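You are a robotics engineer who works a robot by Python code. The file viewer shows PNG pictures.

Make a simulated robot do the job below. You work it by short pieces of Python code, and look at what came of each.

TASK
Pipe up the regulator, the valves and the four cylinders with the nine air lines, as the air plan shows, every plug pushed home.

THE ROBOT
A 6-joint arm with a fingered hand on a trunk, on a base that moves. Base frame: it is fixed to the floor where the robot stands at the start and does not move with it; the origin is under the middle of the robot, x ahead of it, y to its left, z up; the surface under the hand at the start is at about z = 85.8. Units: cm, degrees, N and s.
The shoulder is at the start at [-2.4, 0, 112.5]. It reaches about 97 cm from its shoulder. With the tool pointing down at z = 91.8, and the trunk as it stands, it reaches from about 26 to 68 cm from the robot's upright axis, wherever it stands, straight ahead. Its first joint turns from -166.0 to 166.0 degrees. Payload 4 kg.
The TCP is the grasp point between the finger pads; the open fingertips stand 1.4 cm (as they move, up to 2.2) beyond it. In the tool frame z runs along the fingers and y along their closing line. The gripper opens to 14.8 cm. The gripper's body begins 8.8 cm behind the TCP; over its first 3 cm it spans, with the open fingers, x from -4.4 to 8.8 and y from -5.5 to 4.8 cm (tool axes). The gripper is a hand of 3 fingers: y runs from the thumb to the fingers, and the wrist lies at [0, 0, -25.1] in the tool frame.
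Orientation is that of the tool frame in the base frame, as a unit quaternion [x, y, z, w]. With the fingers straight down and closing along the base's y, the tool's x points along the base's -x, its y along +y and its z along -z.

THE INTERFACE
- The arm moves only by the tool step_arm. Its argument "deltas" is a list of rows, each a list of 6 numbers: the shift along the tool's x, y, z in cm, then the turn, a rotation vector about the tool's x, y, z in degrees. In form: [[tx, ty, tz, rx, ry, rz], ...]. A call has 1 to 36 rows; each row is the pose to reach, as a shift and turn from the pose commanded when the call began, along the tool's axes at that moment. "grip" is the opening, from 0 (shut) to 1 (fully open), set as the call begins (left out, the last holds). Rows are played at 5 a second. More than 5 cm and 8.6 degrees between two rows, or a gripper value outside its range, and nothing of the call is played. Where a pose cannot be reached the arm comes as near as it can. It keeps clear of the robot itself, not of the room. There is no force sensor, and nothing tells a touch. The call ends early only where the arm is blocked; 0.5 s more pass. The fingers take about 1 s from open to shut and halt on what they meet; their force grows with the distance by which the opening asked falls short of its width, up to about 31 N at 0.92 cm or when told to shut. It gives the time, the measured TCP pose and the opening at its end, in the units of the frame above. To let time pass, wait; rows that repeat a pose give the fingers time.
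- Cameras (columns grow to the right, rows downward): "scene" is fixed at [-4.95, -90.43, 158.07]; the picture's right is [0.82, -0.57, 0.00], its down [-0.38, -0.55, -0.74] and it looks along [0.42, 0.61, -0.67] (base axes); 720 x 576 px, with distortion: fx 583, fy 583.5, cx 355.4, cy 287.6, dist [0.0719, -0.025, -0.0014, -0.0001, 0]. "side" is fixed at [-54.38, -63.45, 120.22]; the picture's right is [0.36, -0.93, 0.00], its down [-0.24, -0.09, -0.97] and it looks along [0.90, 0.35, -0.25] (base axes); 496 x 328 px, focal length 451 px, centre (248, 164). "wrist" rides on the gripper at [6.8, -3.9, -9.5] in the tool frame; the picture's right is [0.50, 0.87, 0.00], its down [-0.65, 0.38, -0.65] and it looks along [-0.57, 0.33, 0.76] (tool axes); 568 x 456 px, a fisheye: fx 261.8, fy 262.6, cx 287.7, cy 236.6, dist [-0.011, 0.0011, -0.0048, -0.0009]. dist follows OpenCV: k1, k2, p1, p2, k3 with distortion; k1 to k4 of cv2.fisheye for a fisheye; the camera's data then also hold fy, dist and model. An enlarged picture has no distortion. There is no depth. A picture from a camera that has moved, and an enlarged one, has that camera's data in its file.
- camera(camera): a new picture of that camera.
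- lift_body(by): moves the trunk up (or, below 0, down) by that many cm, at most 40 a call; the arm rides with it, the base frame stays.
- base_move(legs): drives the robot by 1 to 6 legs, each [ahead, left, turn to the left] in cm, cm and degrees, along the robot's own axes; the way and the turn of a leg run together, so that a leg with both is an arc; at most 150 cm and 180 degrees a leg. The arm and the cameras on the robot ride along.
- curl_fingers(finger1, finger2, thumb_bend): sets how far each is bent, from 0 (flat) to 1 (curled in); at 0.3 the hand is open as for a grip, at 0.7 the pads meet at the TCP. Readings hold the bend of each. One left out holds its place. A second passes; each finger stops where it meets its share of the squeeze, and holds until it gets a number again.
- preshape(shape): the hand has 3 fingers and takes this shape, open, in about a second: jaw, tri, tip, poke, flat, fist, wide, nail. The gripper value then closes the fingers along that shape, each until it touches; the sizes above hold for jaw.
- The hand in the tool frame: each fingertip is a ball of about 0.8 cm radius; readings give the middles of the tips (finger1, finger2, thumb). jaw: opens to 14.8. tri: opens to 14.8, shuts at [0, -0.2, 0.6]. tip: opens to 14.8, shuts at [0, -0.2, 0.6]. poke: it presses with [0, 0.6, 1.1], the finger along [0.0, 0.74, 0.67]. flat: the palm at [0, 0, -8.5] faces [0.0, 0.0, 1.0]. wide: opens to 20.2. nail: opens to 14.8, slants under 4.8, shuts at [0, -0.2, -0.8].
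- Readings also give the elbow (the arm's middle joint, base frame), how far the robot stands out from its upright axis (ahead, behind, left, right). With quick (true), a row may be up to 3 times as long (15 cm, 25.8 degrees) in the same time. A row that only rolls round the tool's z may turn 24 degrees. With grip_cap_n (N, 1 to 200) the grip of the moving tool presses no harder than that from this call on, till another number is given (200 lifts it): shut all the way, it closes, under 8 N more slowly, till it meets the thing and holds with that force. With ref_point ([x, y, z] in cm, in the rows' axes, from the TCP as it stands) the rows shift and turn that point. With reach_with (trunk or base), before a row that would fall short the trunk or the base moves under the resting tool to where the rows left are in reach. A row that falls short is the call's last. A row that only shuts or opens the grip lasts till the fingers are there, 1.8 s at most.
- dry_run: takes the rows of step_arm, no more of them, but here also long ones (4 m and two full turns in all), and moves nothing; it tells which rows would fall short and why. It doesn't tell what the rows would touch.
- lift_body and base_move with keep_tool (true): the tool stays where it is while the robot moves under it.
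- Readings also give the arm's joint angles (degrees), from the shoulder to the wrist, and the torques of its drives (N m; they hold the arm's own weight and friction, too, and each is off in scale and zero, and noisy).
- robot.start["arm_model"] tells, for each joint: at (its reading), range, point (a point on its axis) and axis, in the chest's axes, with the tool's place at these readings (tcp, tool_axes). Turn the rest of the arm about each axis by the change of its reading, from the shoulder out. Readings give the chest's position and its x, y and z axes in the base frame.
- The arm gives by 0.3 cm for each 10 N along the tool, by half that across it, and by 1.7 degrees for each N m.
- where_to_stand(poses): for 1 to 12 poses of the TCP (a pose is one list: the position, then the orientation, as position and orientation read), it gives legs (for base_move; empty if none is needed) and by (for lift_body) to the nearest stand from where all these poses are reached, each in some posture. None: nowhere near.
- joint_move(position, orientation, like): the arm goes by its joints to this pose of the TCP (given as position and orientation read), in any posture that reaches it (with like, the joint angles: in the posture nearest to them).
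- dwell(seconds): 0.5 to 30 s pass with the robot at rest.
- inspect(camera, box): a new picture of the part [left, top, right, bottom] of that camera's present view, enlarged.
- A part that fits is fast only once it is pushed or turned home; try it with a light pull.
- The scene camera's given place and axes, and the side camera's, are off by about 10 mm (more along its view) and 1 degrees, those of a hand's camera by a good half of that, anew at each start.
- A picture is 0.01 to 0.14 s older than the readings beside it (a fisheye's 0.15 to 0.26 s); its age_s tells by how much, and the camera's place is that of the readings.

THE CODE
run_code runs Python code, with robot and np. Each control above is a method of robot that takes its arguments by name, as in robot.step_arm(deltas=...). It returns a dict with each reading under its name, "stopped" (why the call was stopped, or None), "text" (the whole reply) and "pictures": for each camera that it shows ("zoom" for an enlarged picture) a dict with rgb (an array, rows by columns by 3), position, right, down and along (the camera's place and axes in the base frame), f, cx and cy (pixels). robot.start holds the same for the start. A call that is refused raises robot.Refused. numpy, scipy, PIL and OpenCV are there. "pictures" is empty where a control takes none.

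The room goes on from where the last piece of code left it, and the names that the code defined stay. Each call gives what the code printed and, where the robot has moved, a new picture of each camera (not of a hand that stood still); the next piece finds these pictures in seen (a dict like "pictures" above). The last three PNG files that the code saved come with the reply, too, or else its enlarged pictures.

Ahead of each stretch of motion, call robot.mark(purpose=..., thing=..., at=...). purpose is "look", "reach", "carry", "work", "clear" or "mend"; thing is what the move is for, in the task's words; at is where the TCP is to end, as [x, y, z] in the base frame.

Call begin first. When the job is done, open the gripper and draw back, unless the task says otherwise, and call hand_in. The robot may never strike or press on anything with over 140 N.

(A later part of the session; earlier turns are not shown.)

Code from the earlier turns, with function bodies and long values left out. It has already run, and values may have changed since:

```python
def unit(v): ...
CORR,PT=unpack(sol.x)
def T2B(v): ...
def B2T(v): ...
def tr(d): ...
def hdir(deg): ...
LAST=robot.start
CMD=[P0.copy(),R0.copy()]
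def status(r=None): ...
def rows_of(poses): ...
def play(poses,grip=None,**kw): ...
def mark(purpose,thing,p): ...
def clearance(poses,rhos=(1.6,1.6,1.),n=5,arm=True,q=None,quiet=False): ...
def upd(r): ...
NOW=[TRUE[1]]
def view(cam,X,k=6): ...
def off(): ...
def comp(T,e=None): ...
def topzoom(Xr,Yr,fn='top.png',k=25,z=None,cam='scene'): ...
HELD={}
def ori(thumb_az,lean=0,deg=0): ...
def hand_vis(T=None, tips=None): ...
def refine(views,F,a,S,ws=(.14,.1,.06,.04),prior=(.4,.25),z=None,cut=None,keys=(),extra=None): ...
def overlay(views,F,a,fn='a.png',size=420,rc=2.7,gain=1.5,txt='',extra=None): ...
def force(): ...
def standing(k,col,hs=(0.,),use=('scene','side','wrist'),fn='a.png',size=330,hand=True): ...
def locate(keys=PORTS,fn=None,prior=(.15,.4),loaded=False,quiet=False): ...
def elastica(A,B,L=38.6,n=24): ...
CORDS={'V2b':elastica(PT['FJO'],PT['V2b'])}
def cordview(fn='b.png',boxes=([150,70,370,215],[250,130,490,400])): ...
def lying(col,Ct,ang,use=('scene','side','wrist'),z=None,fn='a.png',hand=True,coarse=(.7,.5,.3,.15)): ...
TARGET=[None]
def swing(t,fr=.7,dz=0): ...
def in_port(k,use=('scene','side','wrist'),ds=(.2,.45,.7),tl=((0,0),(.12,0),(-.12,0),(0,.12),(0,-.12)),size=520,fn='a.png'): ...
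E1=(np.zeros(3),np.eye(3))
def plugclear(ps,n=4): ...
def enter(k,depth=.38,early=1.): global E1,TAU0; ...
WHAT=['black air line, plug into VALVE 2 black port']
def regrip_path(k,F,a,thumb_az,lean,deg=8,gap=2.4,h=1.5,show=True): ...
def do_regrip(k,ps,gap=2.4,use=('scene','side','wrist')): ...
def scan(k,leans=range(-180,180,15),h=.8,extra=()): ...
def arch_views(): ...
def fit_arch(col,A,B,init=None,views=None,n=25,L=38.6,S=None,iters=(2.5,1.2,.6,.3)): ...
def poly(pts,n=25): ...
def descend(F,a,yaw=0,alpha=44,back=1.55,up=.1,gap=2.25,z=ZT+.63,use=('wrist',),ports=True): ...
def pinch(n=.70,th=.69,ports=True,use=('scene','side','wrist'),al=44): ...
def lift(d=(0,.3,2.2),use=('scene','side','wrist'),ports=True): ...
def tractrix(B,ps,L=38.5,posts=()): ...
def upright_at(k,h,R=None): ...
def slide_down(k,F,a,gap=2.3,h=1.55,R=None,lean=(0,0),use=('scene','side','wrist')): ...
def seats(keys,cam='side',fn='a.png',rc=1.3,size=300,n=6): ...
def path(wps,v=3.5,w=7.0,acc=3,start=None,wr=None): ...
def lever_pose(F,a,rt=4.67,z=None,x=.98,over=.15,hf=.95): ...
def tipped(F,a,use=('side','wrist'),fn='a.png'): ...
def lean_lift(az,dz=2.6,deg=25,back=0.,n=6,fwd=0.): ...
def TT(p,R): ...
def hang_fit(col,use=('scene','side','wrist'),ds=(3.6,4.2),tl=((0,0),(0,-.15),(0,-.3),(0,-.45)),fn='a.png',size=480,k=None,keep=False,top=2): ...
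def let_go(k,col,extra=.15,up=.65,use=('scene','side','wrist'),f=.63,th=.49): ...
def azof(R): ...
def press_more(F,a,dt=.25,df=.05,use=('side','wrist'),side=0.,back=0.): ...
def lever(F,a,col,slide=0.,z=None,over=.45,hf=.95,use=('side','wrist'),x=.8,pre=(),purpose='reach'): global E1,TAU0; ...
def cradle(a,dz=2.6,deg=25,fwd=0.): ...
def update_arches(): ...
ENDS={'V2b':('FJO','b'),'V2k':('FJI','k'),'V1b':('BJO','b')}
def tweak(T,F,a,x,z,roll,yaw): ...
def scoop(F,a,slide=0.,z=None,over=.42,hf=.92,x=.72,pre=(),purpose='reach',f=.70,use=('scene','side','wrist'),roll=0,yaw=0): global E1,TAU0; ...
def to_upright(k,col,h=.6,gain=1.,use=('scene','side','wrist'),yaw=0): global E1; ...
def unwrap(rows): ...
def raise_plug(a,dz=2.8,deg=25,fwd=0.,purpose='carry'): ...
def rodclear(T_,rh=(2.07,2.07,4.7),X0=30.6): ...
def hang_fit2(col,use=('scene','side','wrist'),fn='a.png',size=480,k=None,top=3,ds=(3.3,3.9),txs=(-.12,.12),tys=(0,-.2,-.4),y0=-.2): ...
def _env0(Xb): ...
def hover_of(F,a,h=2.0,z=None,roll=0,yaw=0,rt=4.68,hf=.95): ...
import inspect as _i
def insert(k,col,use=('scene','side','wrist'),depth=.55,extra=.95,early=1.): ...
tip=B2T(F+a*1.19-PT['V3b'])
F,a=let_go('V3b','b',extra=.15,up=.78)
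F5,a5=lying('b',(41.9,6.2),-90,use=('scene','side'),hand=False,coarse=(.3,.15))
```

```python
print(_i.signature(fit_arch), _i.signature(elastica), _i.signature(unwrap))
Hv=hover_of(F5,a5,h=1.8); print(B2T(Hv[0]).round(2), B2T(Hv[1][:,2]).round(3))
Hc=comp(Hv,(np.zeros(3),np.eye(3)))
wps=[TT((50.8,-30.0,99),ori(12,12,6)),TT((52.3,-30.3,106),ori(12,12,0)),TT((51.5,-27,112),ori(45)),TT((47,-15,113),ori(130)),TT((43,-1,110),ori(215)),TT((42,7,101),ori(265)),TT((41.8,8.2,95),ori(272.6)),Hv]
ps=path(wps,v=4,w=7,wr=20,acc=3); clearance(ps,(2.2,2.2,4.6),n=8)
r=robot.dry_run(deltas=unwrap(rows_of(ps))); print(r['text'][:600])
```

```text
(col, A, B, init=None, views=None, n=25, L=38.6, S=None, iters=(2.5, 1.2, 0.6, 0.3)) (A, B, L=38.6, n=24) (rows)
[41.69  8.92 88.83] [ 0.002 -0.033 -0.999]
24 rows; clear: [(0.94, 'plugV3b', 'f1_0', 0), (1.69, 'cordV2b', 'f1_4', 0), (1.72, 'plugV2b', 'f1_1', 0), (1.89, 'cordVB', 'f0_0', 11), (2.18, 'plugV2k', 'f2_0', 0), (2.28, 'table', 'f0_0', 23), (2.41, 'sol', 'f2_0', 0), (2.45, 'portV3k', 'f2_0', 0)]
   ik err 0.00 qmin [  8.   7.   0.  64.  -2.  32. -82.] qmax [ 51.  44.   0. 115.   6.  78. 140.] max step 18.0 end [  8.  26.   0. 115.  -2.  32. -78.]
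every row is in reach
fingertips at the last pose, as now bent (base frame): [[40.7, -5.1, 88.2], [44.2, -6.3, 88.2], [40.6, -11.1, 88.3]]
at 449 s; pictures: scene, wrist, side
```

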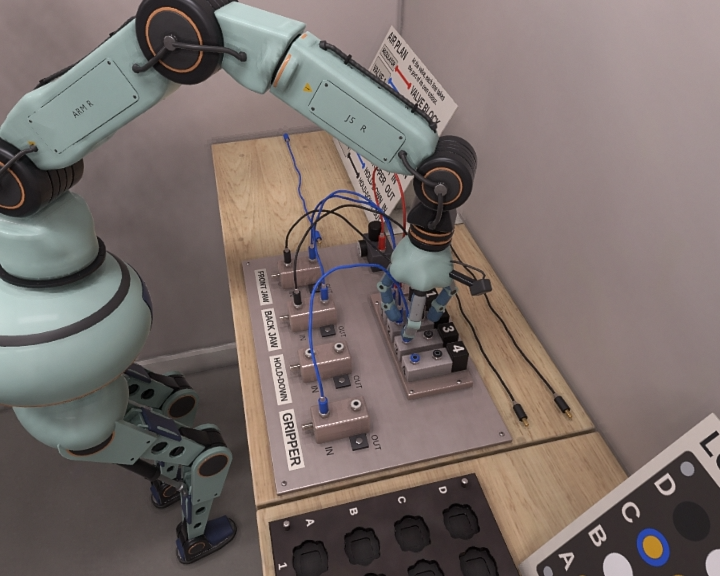

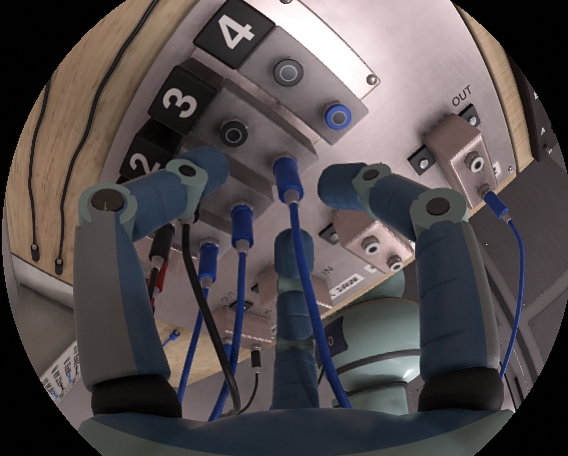

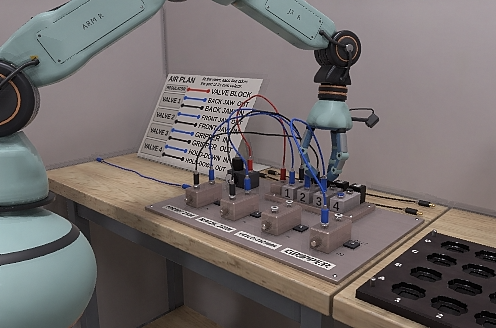

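```python
mark('clear',WHAT[0],ps[6][0]); WHAT[0]='first plug of the blue line for HOLD-DOWN IN'; mark('reach',WHAT[0],Hv[0])
play(ps+ps[-1:]*2); status(); E1=off(); NOW[0]=(CMD[0]+E1[0],E1[1]@CMD[1]); TARGET[0]=None; locate(); F5,a5=lying('b',(41.82,6.2),-87.4,coarse=(.2,.15))
ENDS['V3b']=('GRI','b'); CORDS['V3b']=fit_arch('b','GRI','V3b'); update_arches(); cordview()
print(B2T(CORDS['V3b'])[::3].round(1))
```

```text
Traceback (most recent call last):
  File "code281", line 2, in <module>
    play(ps+ps[-1:]*2); status(); E1=off(); NOW[0]=(CMD[0]+E1[0],E1[1]@CMD[1]); TARGET[0]=None; locate(); F5,a5=lying('b',(41.82,6.2),-87.4,coarse=(.2,.15))
    ~~~~^^^^^^^^^^^^^^
  File "code15", line 35, in play
    r=upd(robot.step_arm(**a))
          ~~~~~~~~~~~~~~^^^^^
Refused: row 7 steps farther than a row can; nothing moved
at 449 s; pictures: scene, wrist, side
```

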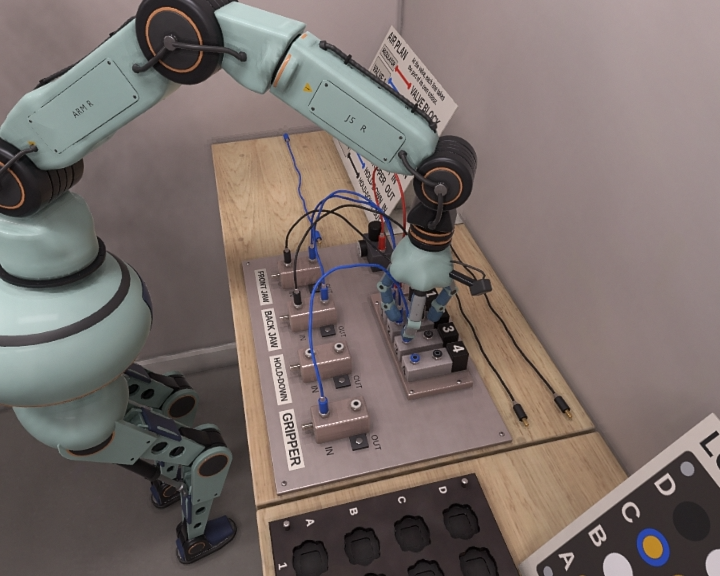

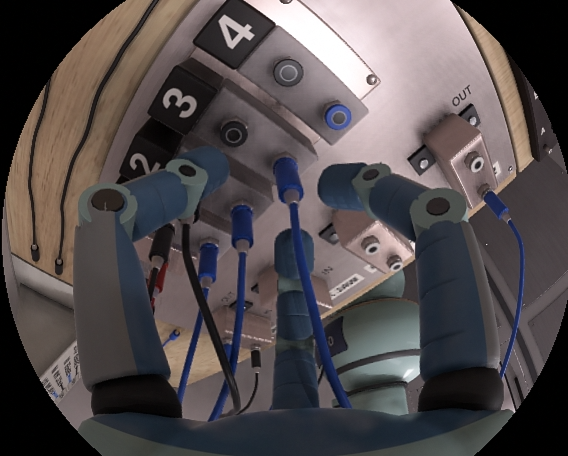

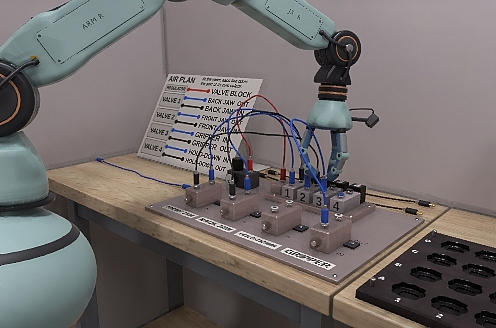

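```python
wps=[TT((51.0,-30.3,99.5),ori(22,12,6)),TT((52.6,-31,106.5),ori(42,12,2)),TT((51.5,-27,112),ori(80)),TT((47,-15,113),ori(140)),TT((43,-1,110),ori(200)),TT((42,7,101),ori(240)),TT((41.8,8.6,94),ori(262)),Hv]
ps=path(wps,v=4,w=8.45,acc=2); clearance(ps,(2.2,2.2,4.6),n=8)
```

```text
34 rows; clear: [(0.93, 'plugV3b', 'f1_0', 0), (1.76, 'cordVB', 'f0_0', 17), (1.84, 'cordV2b', 'f1_4', 0), (1.93, 'plugV2b', 'f1_1', 0), (2.24, 'plugV2k', 'f2_0', 0), (2.28, 'table', 'f0_0', 33), (2.5, 'cordV2k', 'f2_0', 0), (2.56, 'board', 'f2_0', 33)]
   ik err 0.00 qmin [  8.   7.   0.  60.  -2.  32. -78.] qmax [ 51.  44.   0. 115.   6.  79. 138.] max step 9.0 end [  8.  26.   0. 115.  -2.  32. -78.]
at 449 s; pictures: none, as the robot has not moved
```

```python
mark('reach',WHAT[0],Hv[0])
play(ps+ps[-1:]*2); status(); E1=off(); NOW[0]=(CMD[0]+E1[0],E1[1]@CMD[1]); TARGET[0]=None; locate(); F5,a5=lying('b',(41.82,6.2),-87.4,coarse=(.2,.15))
ENDS['V3b']=('GRI','b'); CORDS['V3b']=fit_arch('b','GRI','V3b'); update_arches(); cordview()
print(B2T(CORDS['V3b'])[::3].round(1))
```

```text
t 455.9 stopped None TCP(table) [41.46  8.89 88.95] err [-0.23 -0.02  0.12] [ 0.01  0.04 -0.14] gap 4.49 bend [0.63, 0.63, 0.49]
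   tips [[1.78, 0.95, 0.68], [-2.01, 0.95, 0.66], [0.04, -4.71, 0.58]] q [7.5, 26.0, 0.0, 115.3, -1.7, 31.6, -77.5] tau [-0.75, -18.24, -0.08, -2.73, 0.01, -0.08, 0.0]
located by 0 ports: true-cmd [-0.23 -0.02  0.12] [ 0.01  0.04 -0.14] res None
front [41.87  4.96 85.76] dir -87.3 [35, 19, 0, 42, 4, 4, 63, 20, 15] score 160
[[ 34.3 -39.9  94. ]
 [ 33.8 -38.1  98.5]
 [ 33.9 -35.1 102.2]
 [ 35.1 -31.8 105.6]
 [ 38.7 -29.3 107.2]
 [ 43.3 -28.3 106.1]
 [ 47.  -28.2 103.2]
 [ 48.9 -29.   98.9]
 [ 49.5 -29.7  94.1]]
at 456 s; pictures: scene, wrist, side, a.png, b.png
```

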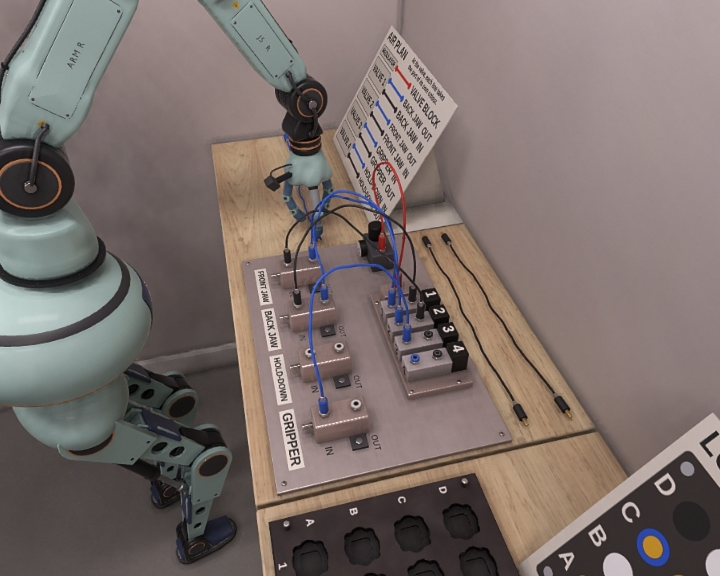

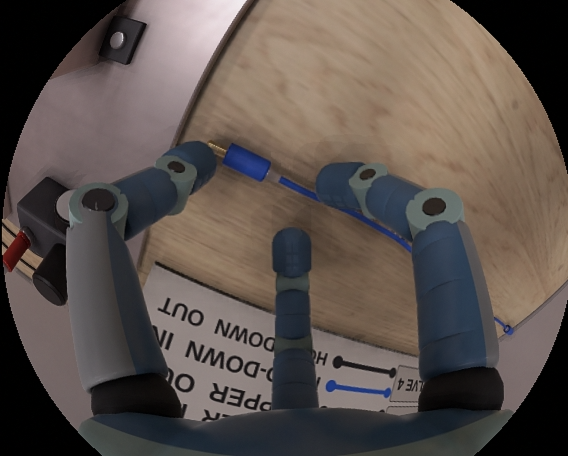

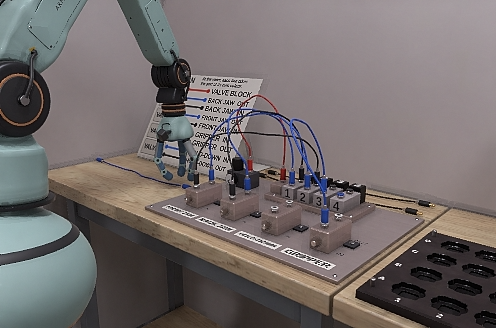

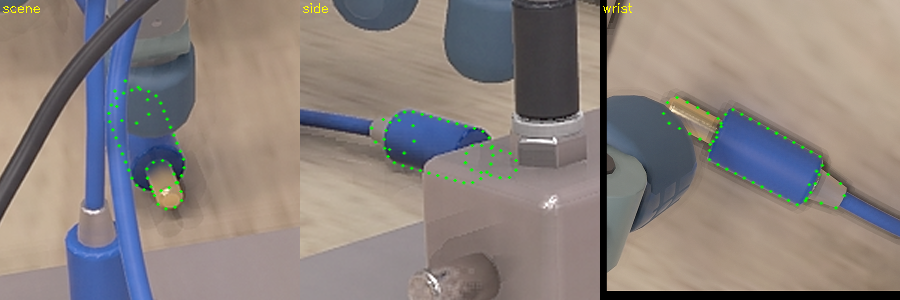

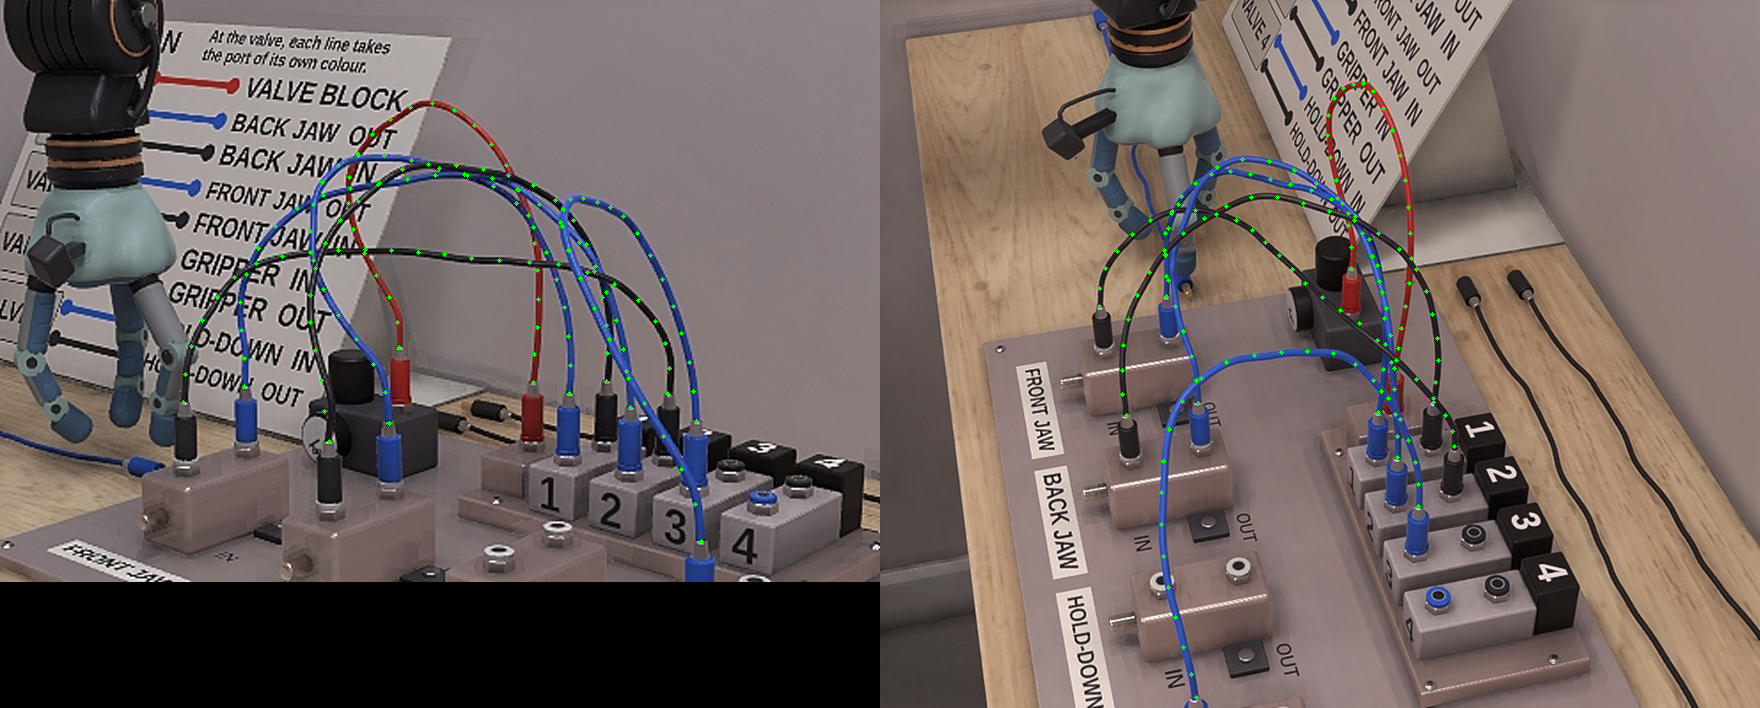

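```python
F,a=scoop(F5,a5,over=.42,x=.72)
```

```text
pressed [[1.78, 0.95, 0.68], [-2.01, 0.95, 0.66], [0.04, -4.71, 0.58]]
force [ 0.7 -1.8  4.9] [[0.72, 0.41, 0.57], [-0.72, 0.41, 0.65], [0.04, -4.71, 0.58]]
  71 [20, 0, 3, 39, 0, 6, 60, 2, 15] [41.66  5.11 85.88] pitch 13.1
tips along [-4.18 -4.19  0.76] side [ 0.64 -0.8  -0.16] up [-0.78 -0.87  0.49] z [86.06 85.98 86.18]
at 459 s; pictures: scene, wrist, side, a.png
```

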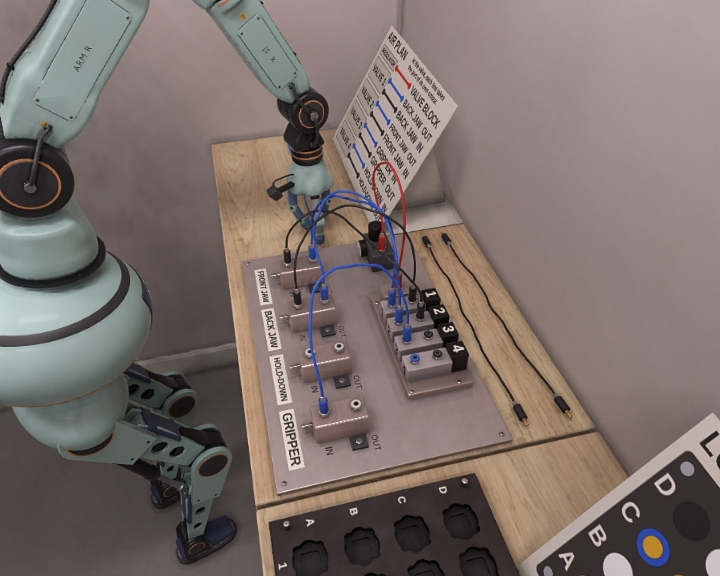

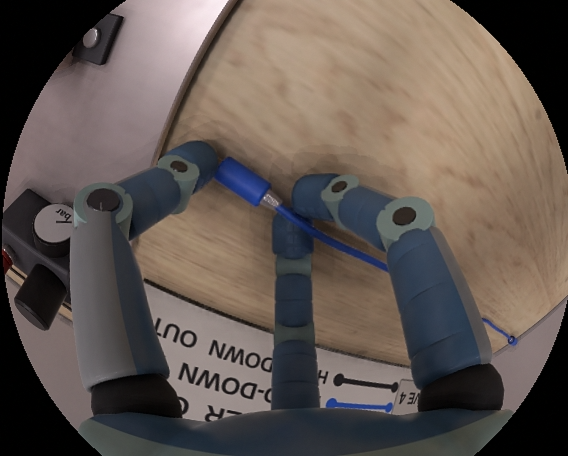

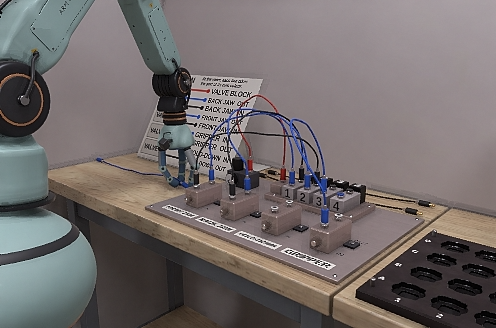

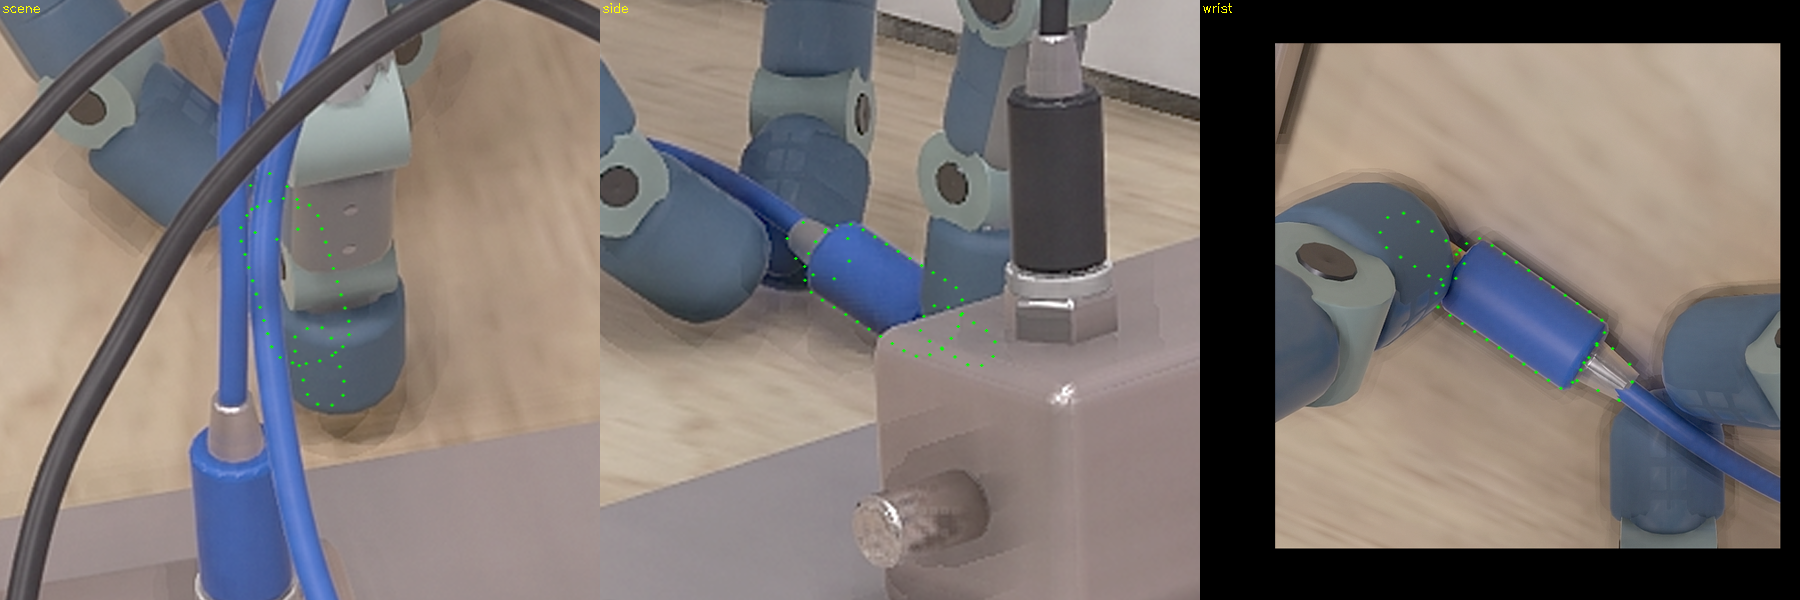

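```python
clearance(lean_lift(-87.3,3,28),(.9,.9,4.6),n=4)
raise_plug(hdir(-87.3),dz=3,deg=28)
```

```text
6 rows; clear: [(0.31, 'table', 'f0_0', 0), (1.62, 'board', 'f2_0', 0), (6.16, 'reg', 'f2_8', 0), (6.63, 'FJ', 'f2_8', 0)]
   ik err 0.00 qmin [ -6.  29.   0. 107. -36.  29. -78.] qmax [  8.  33.   0. 114.  -1.  52. -38.] max step 13.0 end [ -6.  33.   0. 107. -36.  52. -38.]
[[0.72, 0.31, 0.6], [-0.8, 0.39, 0.54], [0.04, -4.71, 0.58]] [-5.9, 32.6, 0.0, 107.4, -36.1, 51.4, -38.4]
at 461 s; pictures: scene, wrist, side, a.png
```

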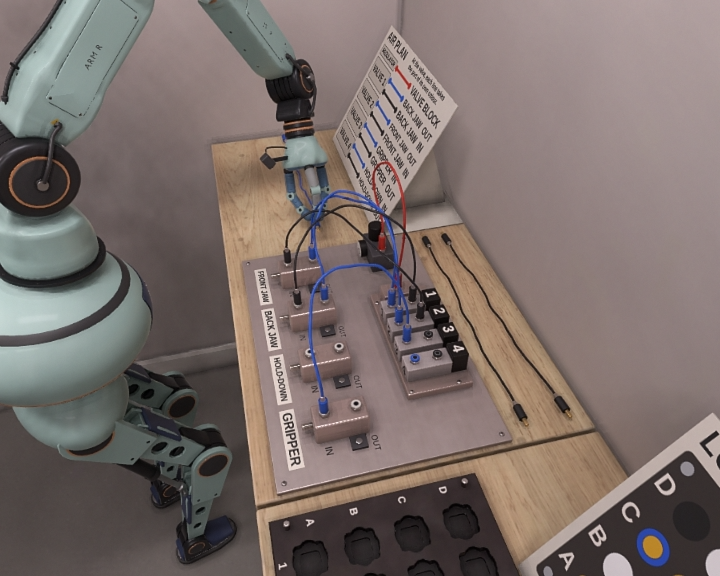

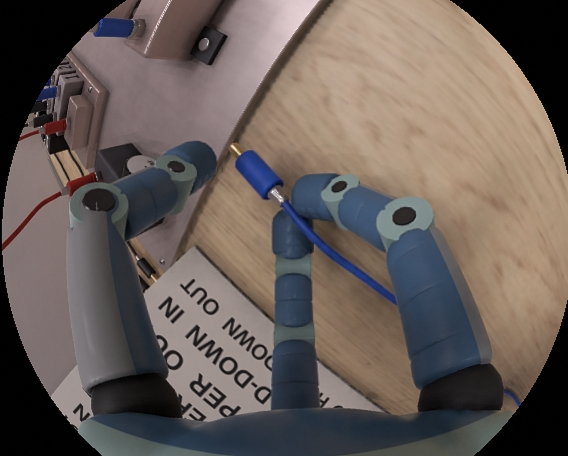

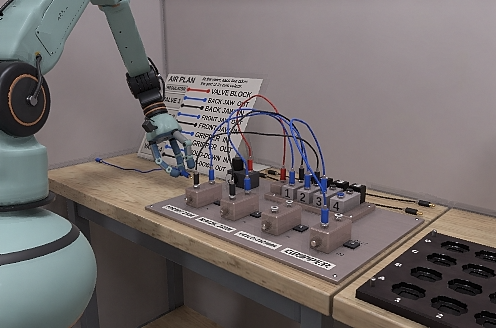

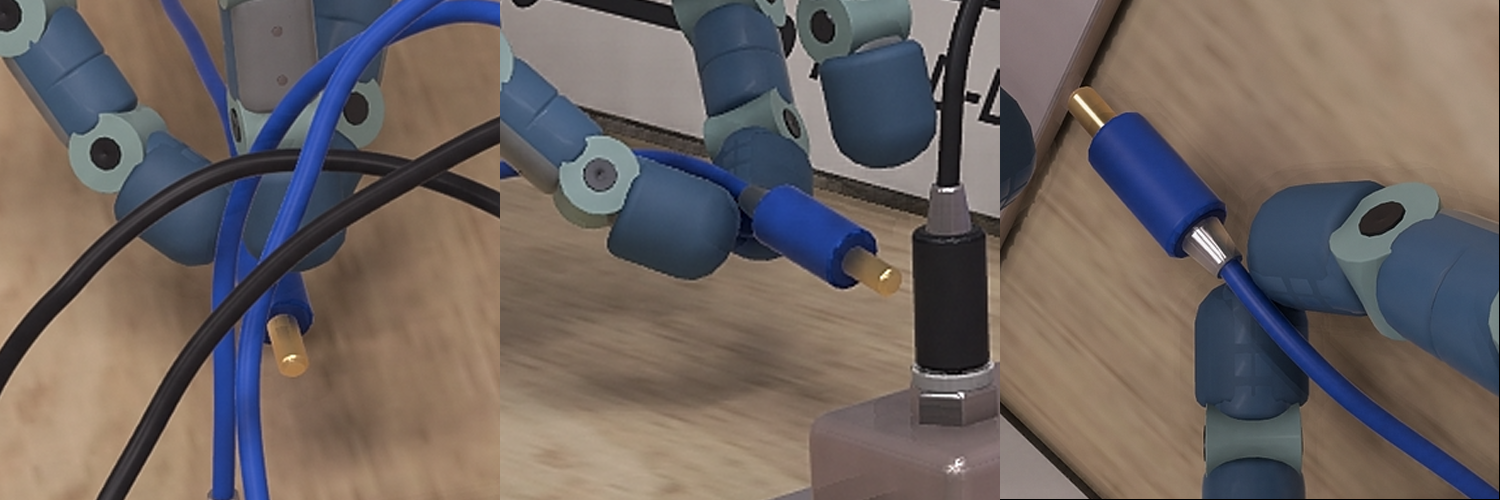

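```python
upd(robot.curl_fingers(thumb_bend=.697)); status(); F,a=hang_fit2('b',ds=(3.5,4.0),tys=(-.1,-.3,-.5))
```

```text
t 462.4 stopped None TCP(table) [41.91  9.03 89.73] err [-0.02 -0.01  0.04] [-0.01 -0.    0.23] gap 0.1 bend [0.68, 0.68, 0.7]
   tips [[0.77, 0.73, 0.73], [-0.76, 0.58, 0.66], [0.04, -0.68, 0.58]] q [-5.9, 32.6, 0.0, 107.4, -36.1, 51.4, -38.4] tau [-0.84, -19.0, -0.22, -2.88, -0.22, 0.43, 0.01]
  100 [51, 22, 0, 60, 24, 1, 15, 0, 0] tip [41.5   5.07 86.45] axis [-0.143 -0.863 -0.484] F [ 0.17 -1.17  3.86] [ 0.18 -0.51  0.84]
  99 [51, 31, 0, 56, 29, 0, 21, 1, 0] tip [42.05  5.58 86.18] axis [ 0.07  -0.764 -0.641] F [-0.15 -0.8   3.75] [-0.03 -0.35  0.94]
  99 [51, 23, 0, 59, 24, 1, 14, 0, 0] tip [41.52  5.13 86.46] axis [-0.146 -0.861 -0.488] F [ 0.14 -1.12  3.82] [ 0.19 -0.5   0.84]
at 463 s; pictures: scene, wrist, side, a.png
```

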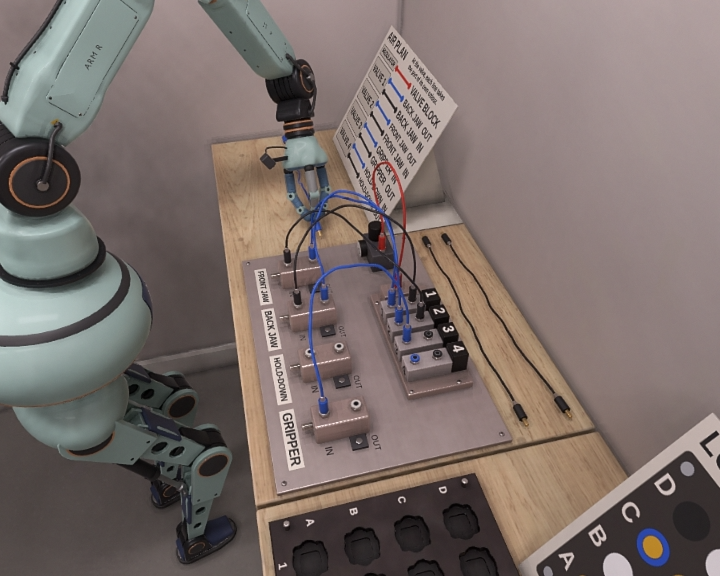

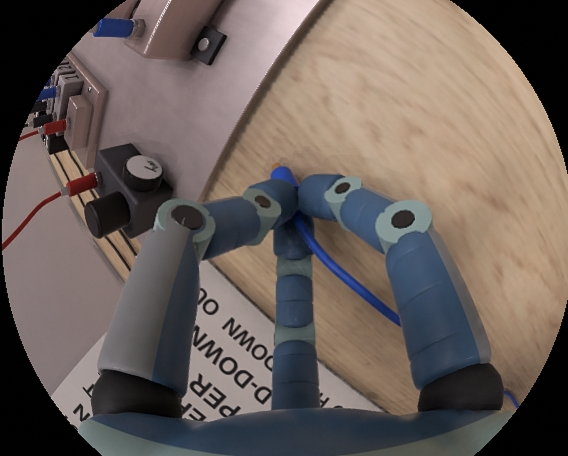

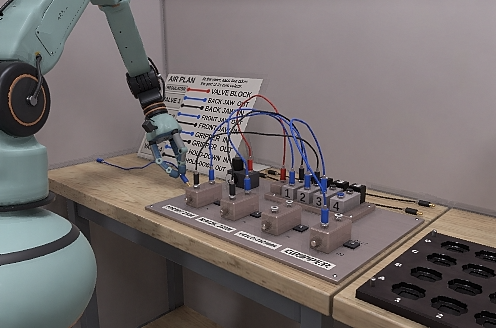

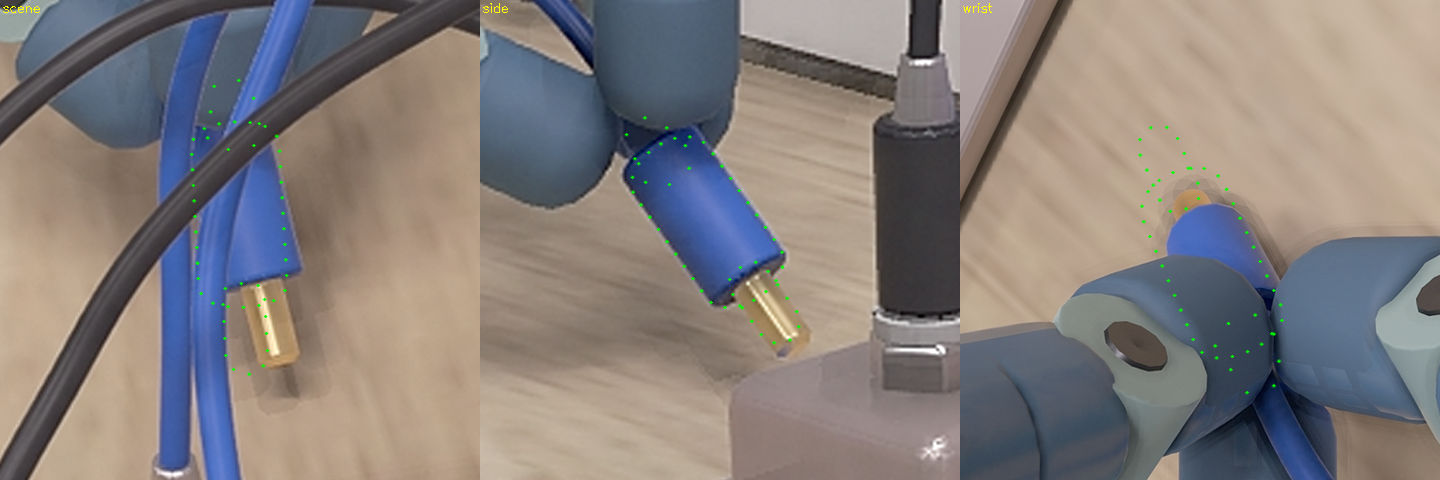

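```python
HELD['F'],HELD['a']=np.array([0,-.75,3.8]),unit(np.array([0,-.3,1]))
H=comp(upright_at('HDI',1.1,ori(-110)),E1); print(B2T(H[0]).round(2))
wps=[TT((38,6.5,93.5),ori(-100,85,18)),TT((30.5,1.5,95.5),ori(-105,90,8)),TT((27.8,-8,96),ori(-95,180,3)),TT((27.8,-19,96.5),ori(-95,-120,8)),TT((30,-26.8,97),ori(-106,-115,14)),H]
ps=path(wps,v=2.6,w=6,acc=3); clearance(ps,(.9,.9,.9),n=9); plugclear(ps)
```

```text
[ 34.35 -29.07  96.95]
23 rows; clear: [(-0.85, 'cordV3b', 'palm', 21), (3.02, 'cordV1k', 'f1_6', 15), (3.31, 'table', 'f0_0', 0), (3.33, 'cordV2k', 'f1_4', 11), (3.53, 'plugFJI', 'f1_4', 11), (3.91, 'plugBJI', 'f1_4', 15), (4.39, 'portHDI', 'f2_0', 22), (5.24, 'HD', 'f2_0', 22), (5.31, 'FJ', 'f1_0', 9)]
   ik err 0.00 qmin [  -6.    2.    0.  106.  -35.   27. -144.] qmax [ 69.  32.   0. 142.  27.  55. -38.] max step 15.0 end [  68.   27.    0.  106.   27.   55. -135.]
   plug: [(1.07, 'portHDI'), (1.12, 'table'), (1.92, 'HD'), (3.55, 'rodHD')]
at 463 s; pictures: none, as the robot has not moved
```

```python
wps=[TT((38,6.5,93.5),ori(-100,85,19)),TT((31.2,1.2,95.5),ori(-105,90,9)),TT((28.8,-8,96),ori(-95,180,3)),TT((28.8,-19,96.5),ori(-95,-120,8)),TT((30.6,-26.5,97),ori(-106,-115,14)),H]
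ps=path(wps,v=2.5,w=5.5,acc=3); clearance(ps,(.9,.9,.9),n=5); plugclear(ps); print(tractrix((42,46.5),ps,posts=[(33.4,-6.4)]))
mark('carry',WHAT[0],H[0]); play(ps+ps[-1:]*2); status(); E1=off(); NOW[0]=(CMD[0]+E1[0],E1[1]@CMD[1]); TARGET[0]='HDI'; locate(); F,a=hang_fit2('b',k='HDI',ds=(3.3,3.8))
```

```text
23 rows; clear: [(-0.86, 'cordV3b', 'palm', 21), (2.03, 'cordV1k', 'f1_6', 15), (2.38, 'cordV2k', 'f1_4', 11), (2.72, 'plugFJI', 'f1_4', 11), (3.21, 'plugBJI', 'f1_4', 15)]
   ik err 0.00 qmin [  -6.    3.    0.  106.  -35.   28. -143.] qmax [ 69.  32.   0. 140.  27.  55. -38.] max step 16.0 end [  68.   27.    0.  106.   27.   55. -135.]
   plug: [(1.07, 'portHDI'), (1.11, 'table'), (1.92, 'HD'), (2.99, 'FJ')]
[34.1  5.2]
t 467.9 stopped None TCP(table) [ 34.15 -29.23  96.86] err [-0.2  -0.16 -0.09] [-0.1  -0.1   0.03] gap 0.04 bend [0.7, 0.7, 0.66]
   tips [[0.84, 0.23, 0.58], [-0.77, 0.12, 0.52], [0.01, -1.15, 0.37]] q [68.3, 27.1, 0.0, 105.8, 26.8, 55.3, -135.2] tau [1.38, -17.41, -0.27, -3.66, 0.25, 0.06, 0.02]
   target hole 0.70 [275.4 298.2] [275.2 297.8]
located by 4 ports: true-cmd [-0.09  0.04 -0.03] [-0.19  0.01  0.49] res 0.3
  91 [19, 5, 0, 48, 23, 0, 32, 0, 0] tip [ 0.8  -0.25  1.16] axis [ 0.3    0.12  -0.946] F [-0.44 -1.01  3.57] [-0.24 -0.07  0.97]
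  91 [25, 18, 0, 44, 31, 0, 19, 10, 0] tip [ 0.31 -0.69  1.19] axis [ 0.014 -0.15  -0.989] F [-0.34 -1.14  3.44] [-0.06 -0.41  0.91]
  88 [22, 8, 0, 50, 25, 0, 26, 4, 0] tip [ 0.73 -0.31  1.13] axis [ 0.246  0.076 -0.966] F [-0.44 -1.03  3.57] [-0.21 -0.13  0.97]
at 468 s; pictures: scene, wrist, side, a.png
```

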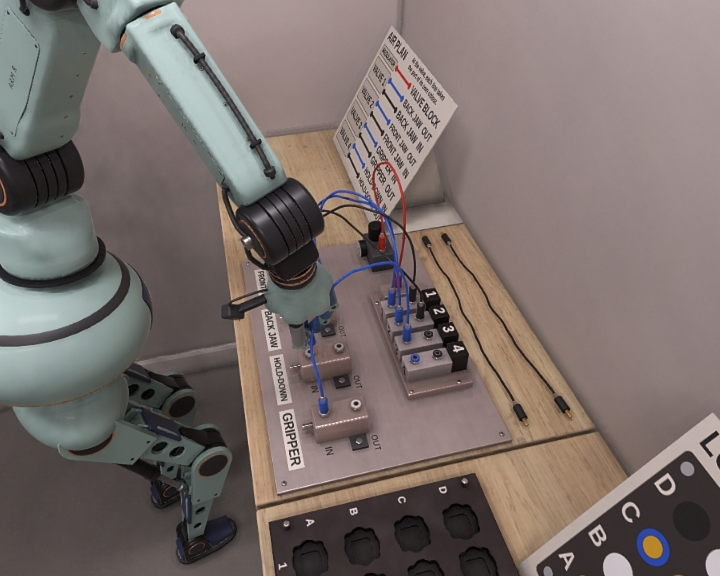

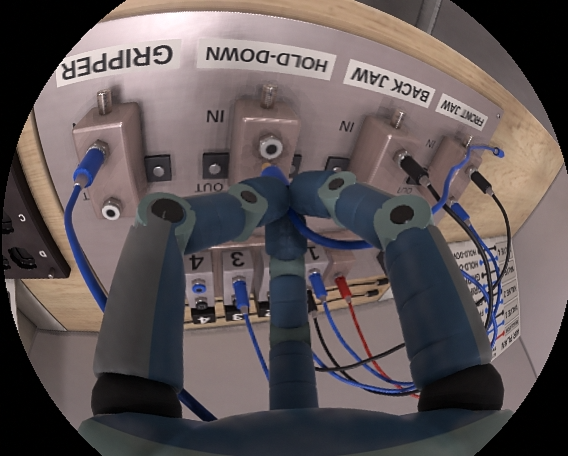

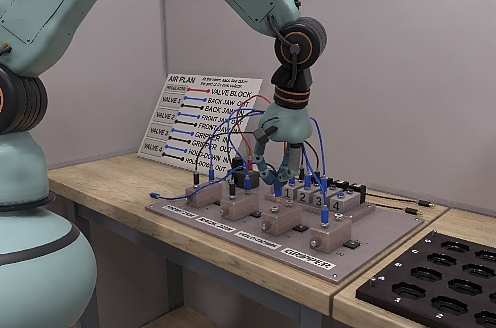

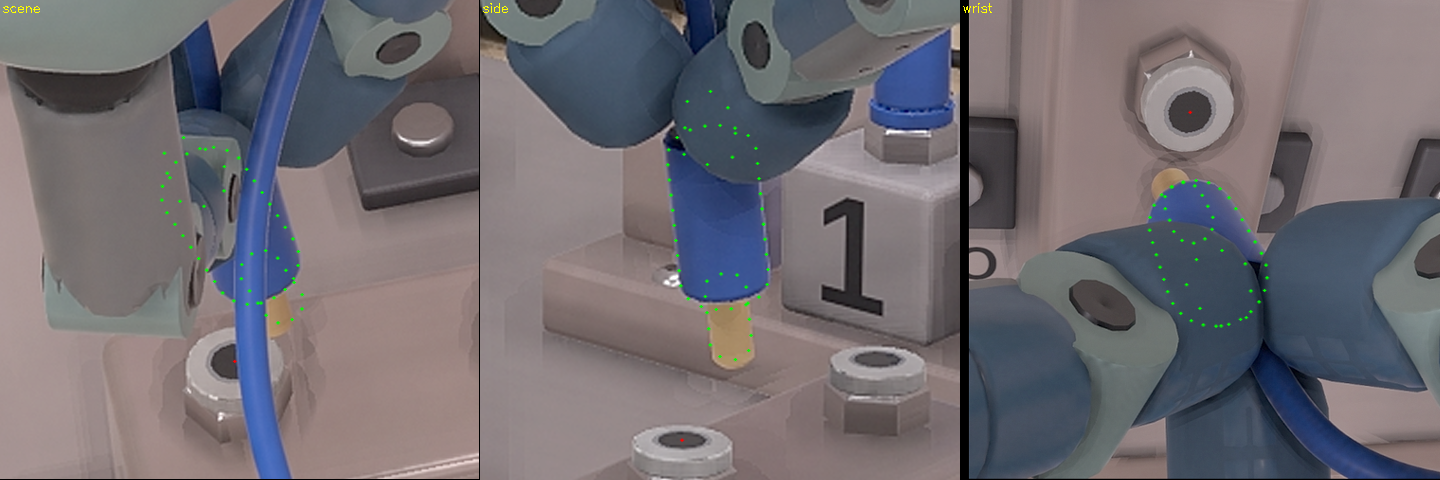

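```python
def hang_fit3(col,k,tips,use=('scene','side','wrist'),fn='a.png',size=480,top=4):
    T=NOW[0]; tc=np.array(LAST['fingertips']).mean(0); B=T[0]+T[1]@(tc+[0,0,.1]); c=PT[k]+T2B(np.array(tips[0],float))-T2B([0,0,0]); c=c+(B-c)*.4
    views=[(cam,view(cam,c,6 if cam!='wrist' else 4.5)) for cam in use]; S=hand_vis(); rs=[]
    for t in tips:
        tp=PT[k]+T2B(np.array(t,float))-T2B([0,0,0]); a0=unit(tp-B)
        for ws in((.18,.12,.07,.05),(.1,.07,.05)):
            F1,a1,inf=refine(views,tp-a0*1.19,a0,S,ws=ws); rs.append((inf['score'],F1,a1,inf['n']))
    rs.sort(key=lambda t:-t[0])
    for s_,F1,a1,nn in rs[:top]: print('  %.0f'%s_,nn,'tip',B2T(F1+a1*1.19-PT[k]).round(2),'axis',B2T(a1).round(3),'F',((F1-T[0])@T[1]).round(2),(a1@T[1]).round(2))
    sc,F,a,_=rs[0]; HELD.update(F=(F-T[0])@T[1],a=a@T[1],Fw=F,aw=a,score=sc); overlay(views,F,a,fn,size,rc=3.4,gain=1.4,extra=PT[k][None]); return F,a
F,a=hang_fit3('b','HDI',[(.5,-.52,1.05),(.6,-.45,1.05),(.42,-.6,1.05)])
```

```text
138 [26, 20, 0, 47, 29, 0, 21, 15, 0] tip [ 0.55 -0.49  1.11] axis [ 0.131 -0.042 -0.99 ] F [-0.41 -1.07  3.55] [-0.14 -0.28  0.95]
  138 [26, 20, 0, 47, 29, 0, 21, 15, 0] tip [ 0.55 -0.49  1.11] axis [ 0.131 -0.042 -0.99 ] F [-0.41 -1.07  3.55] [-0.14 -0.28  0.95]
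  138 [26, 20, 0, 47, 29, 0, 21, 15, 0] tip [ 0.55 -0.49  1.11] axis [ 0.131 -0.042 -0.99 ] F [-0.41 -1.07  3.55] [-0.14 -0.28  0.95]
  137 [25, 20, 0, 47, 29, 0, 21, 15, 0] tip [ 0.55 -0.49  1.11] axis [ 0.132 -0.042 -0.99 ] F [-0.41 -1.07  3.55] [-0.14 -0.28  0.95]
at 468 s; pictures: a.png
```

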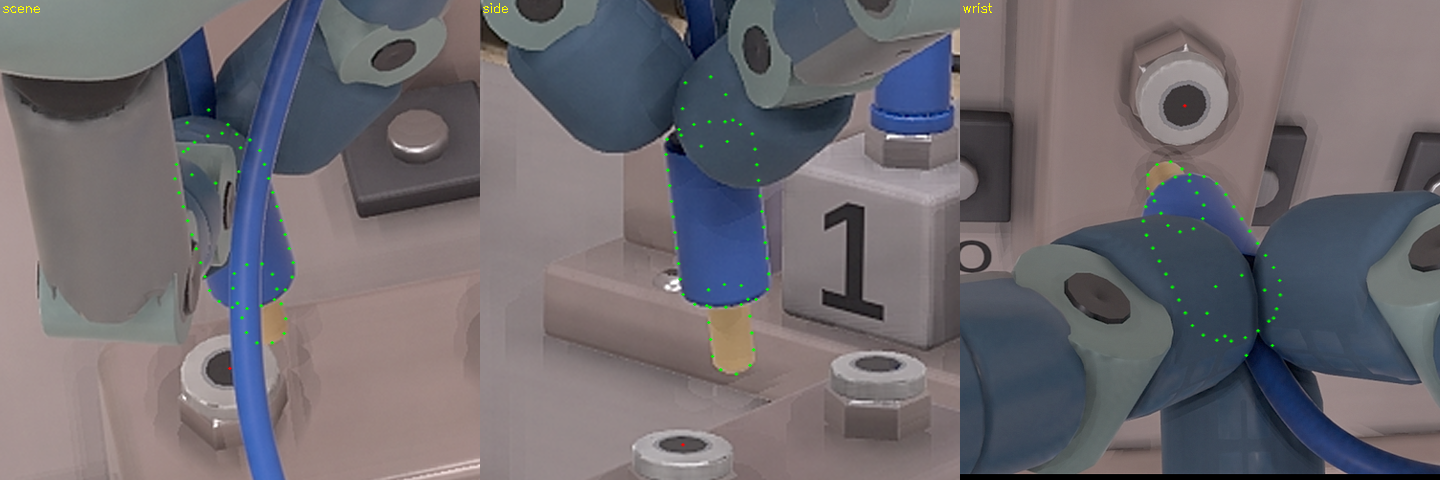

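```python
F,a=to_upright('HDI','b',h=.55,gain=1.0); print(LAST['fingertips'])
```

```text
4 rows; clear: [(-1.49, 'cordV3b', 'wrist', 3), (3.86, 'portHDI', 'f2_0', 3), (4.71, 'HD', 'f2_0', 3), (4.85, 'portHDO', 'f1_0', 3)]
   ik err 0.00 qmin [  66.   28.    0.  100.   21.   56. -134.] qmax [  68.   31.    0.  105.   26.   62. -127.] max step 3.0 end [  66.   31.    0.  100.   21.   62. -127.]
   target hole 0.70 [289.1 302.8] [288.8 303.8]
located by 4 ports: true-cmd [0.01 0.09 0.06] [ 0.03 -0.04 -0.02] res 0.3
  107 [12, 11, 0, 50, 30, 0, 20, 15, 0] tip [0.13 0.1  0.59] axis [ 0.01   0.014 -1.   ] F [-0.42 -1.04  3.59] [-0.14 -0.26  0.95]
  107 [12, 11, 0, 50, 30, 0, 20, 15, 0] tip [0.13 0.1  0.59] axis [ 0.01   0.014 -1.   ] F [-0.42 -1.04  3.59] [-0.14 -0.26  0.95]
[[0.84, 0.23, 0.58], [-0.77, 0.12, 0.52], [0.01, -1.15, 0.37]]
at 469 s; pictures: scene, wrist, side, a.png
```

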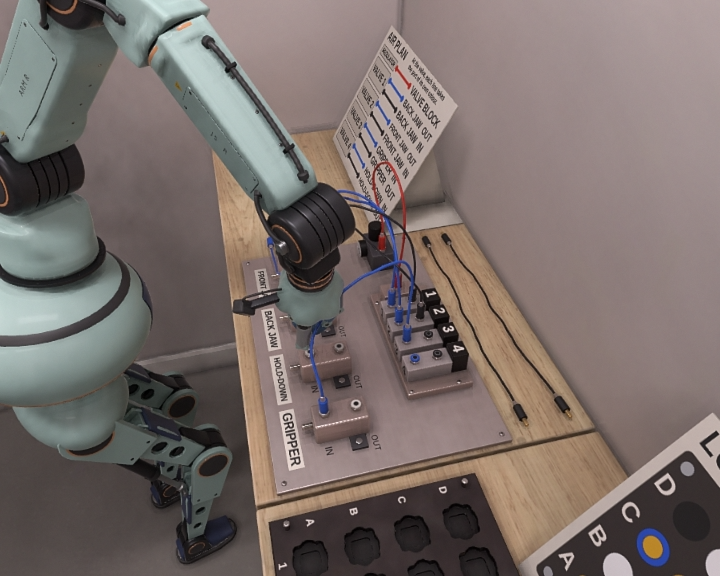

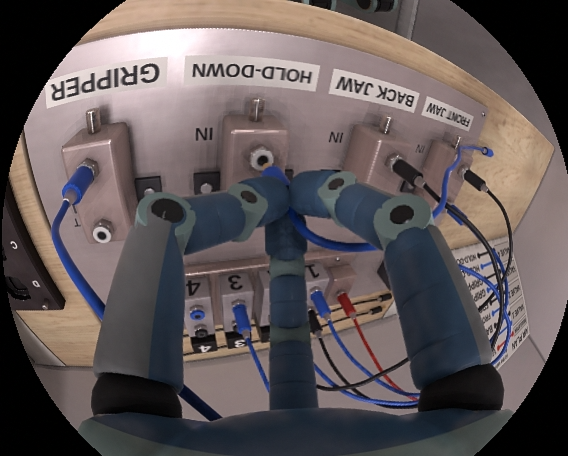

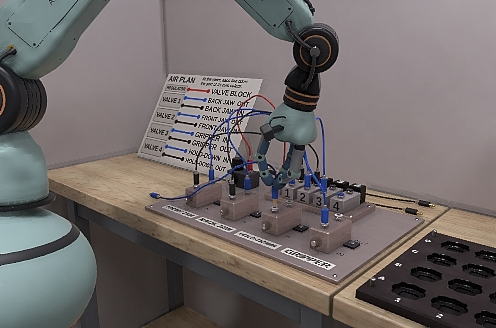

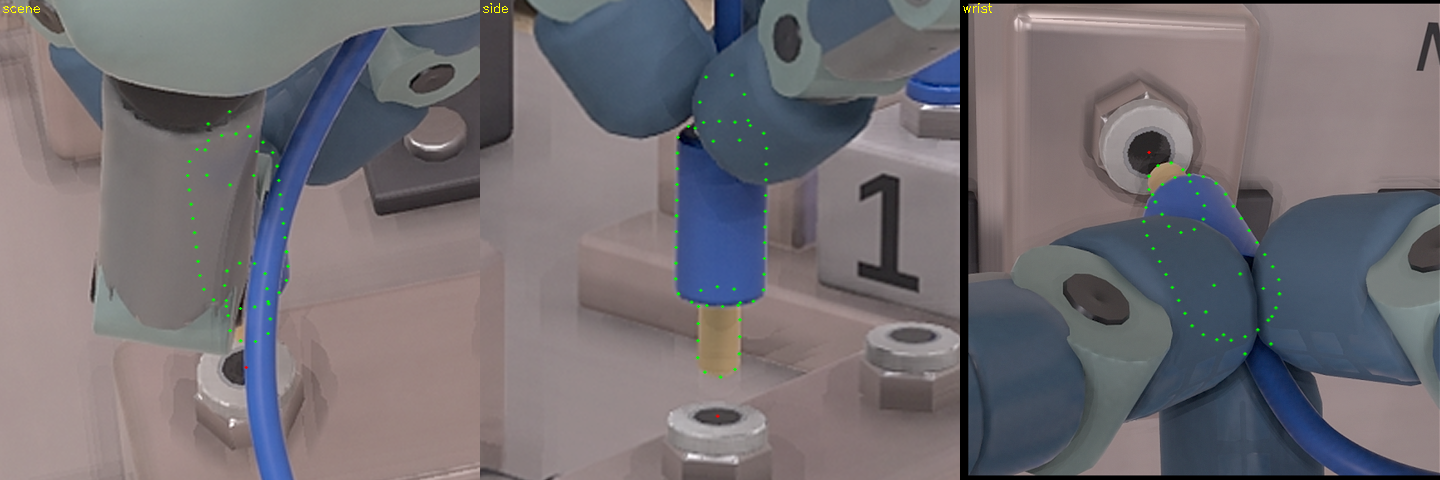

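```python
F,a=insert('HDI','b',use=('side','wrist'),extra=.9,early=0.)
```

```text
tips [[0.84, 0.23, 0.58], [-0.77, 0.12, 0.52], [0.06, -1.12, 0.28]] force [-0. -0.  3.]
  57 [48, 13, 0, 19, 0, 0] tip-port [-0.01 -0.01 -0.35] axis [ 0.015  0.01  -1.   ]
  57 [48, 14, 0, 17, 1, 0] tip-port [-0.13 -0.07 -0.38] axis [-0.075 -0.041 -0.996]
  56 [48, 14, 0, 19, 1, 0] tip-port [-0.15 -0.08 -0.38] axis [-0.09  -0.053 -0.995]
t 472.3 stopped None TCP(table) [ 34.46 -29.08  94.3 ] err [ 0.15 -0.19  0.77] [-0.26 -0.34  0.09] gap 0.95 bend [0.7, 0.71, 0.67]
   tips [[0.68, 0.23, 0.56], [-0.84, 0.2, 0.55], [0.0, -0.75, 0.2]] q [66.0, 33.2, 0.0, 100.0, 21.6, 59.7, -128.2] tau [0.43, -8.48, -0.18, 0.31, -0.41, -1.48, -0.03]
push [-0.8  0.2 22.7]
HDI face - port [-0.03  0.17 -0.1 ] axis [-0.236  0.028 -0.971] [46, 0, 0, 18, 0, 0] score 29
at 472 s; pictures: scene, wrist, side, b.png, a.png
```

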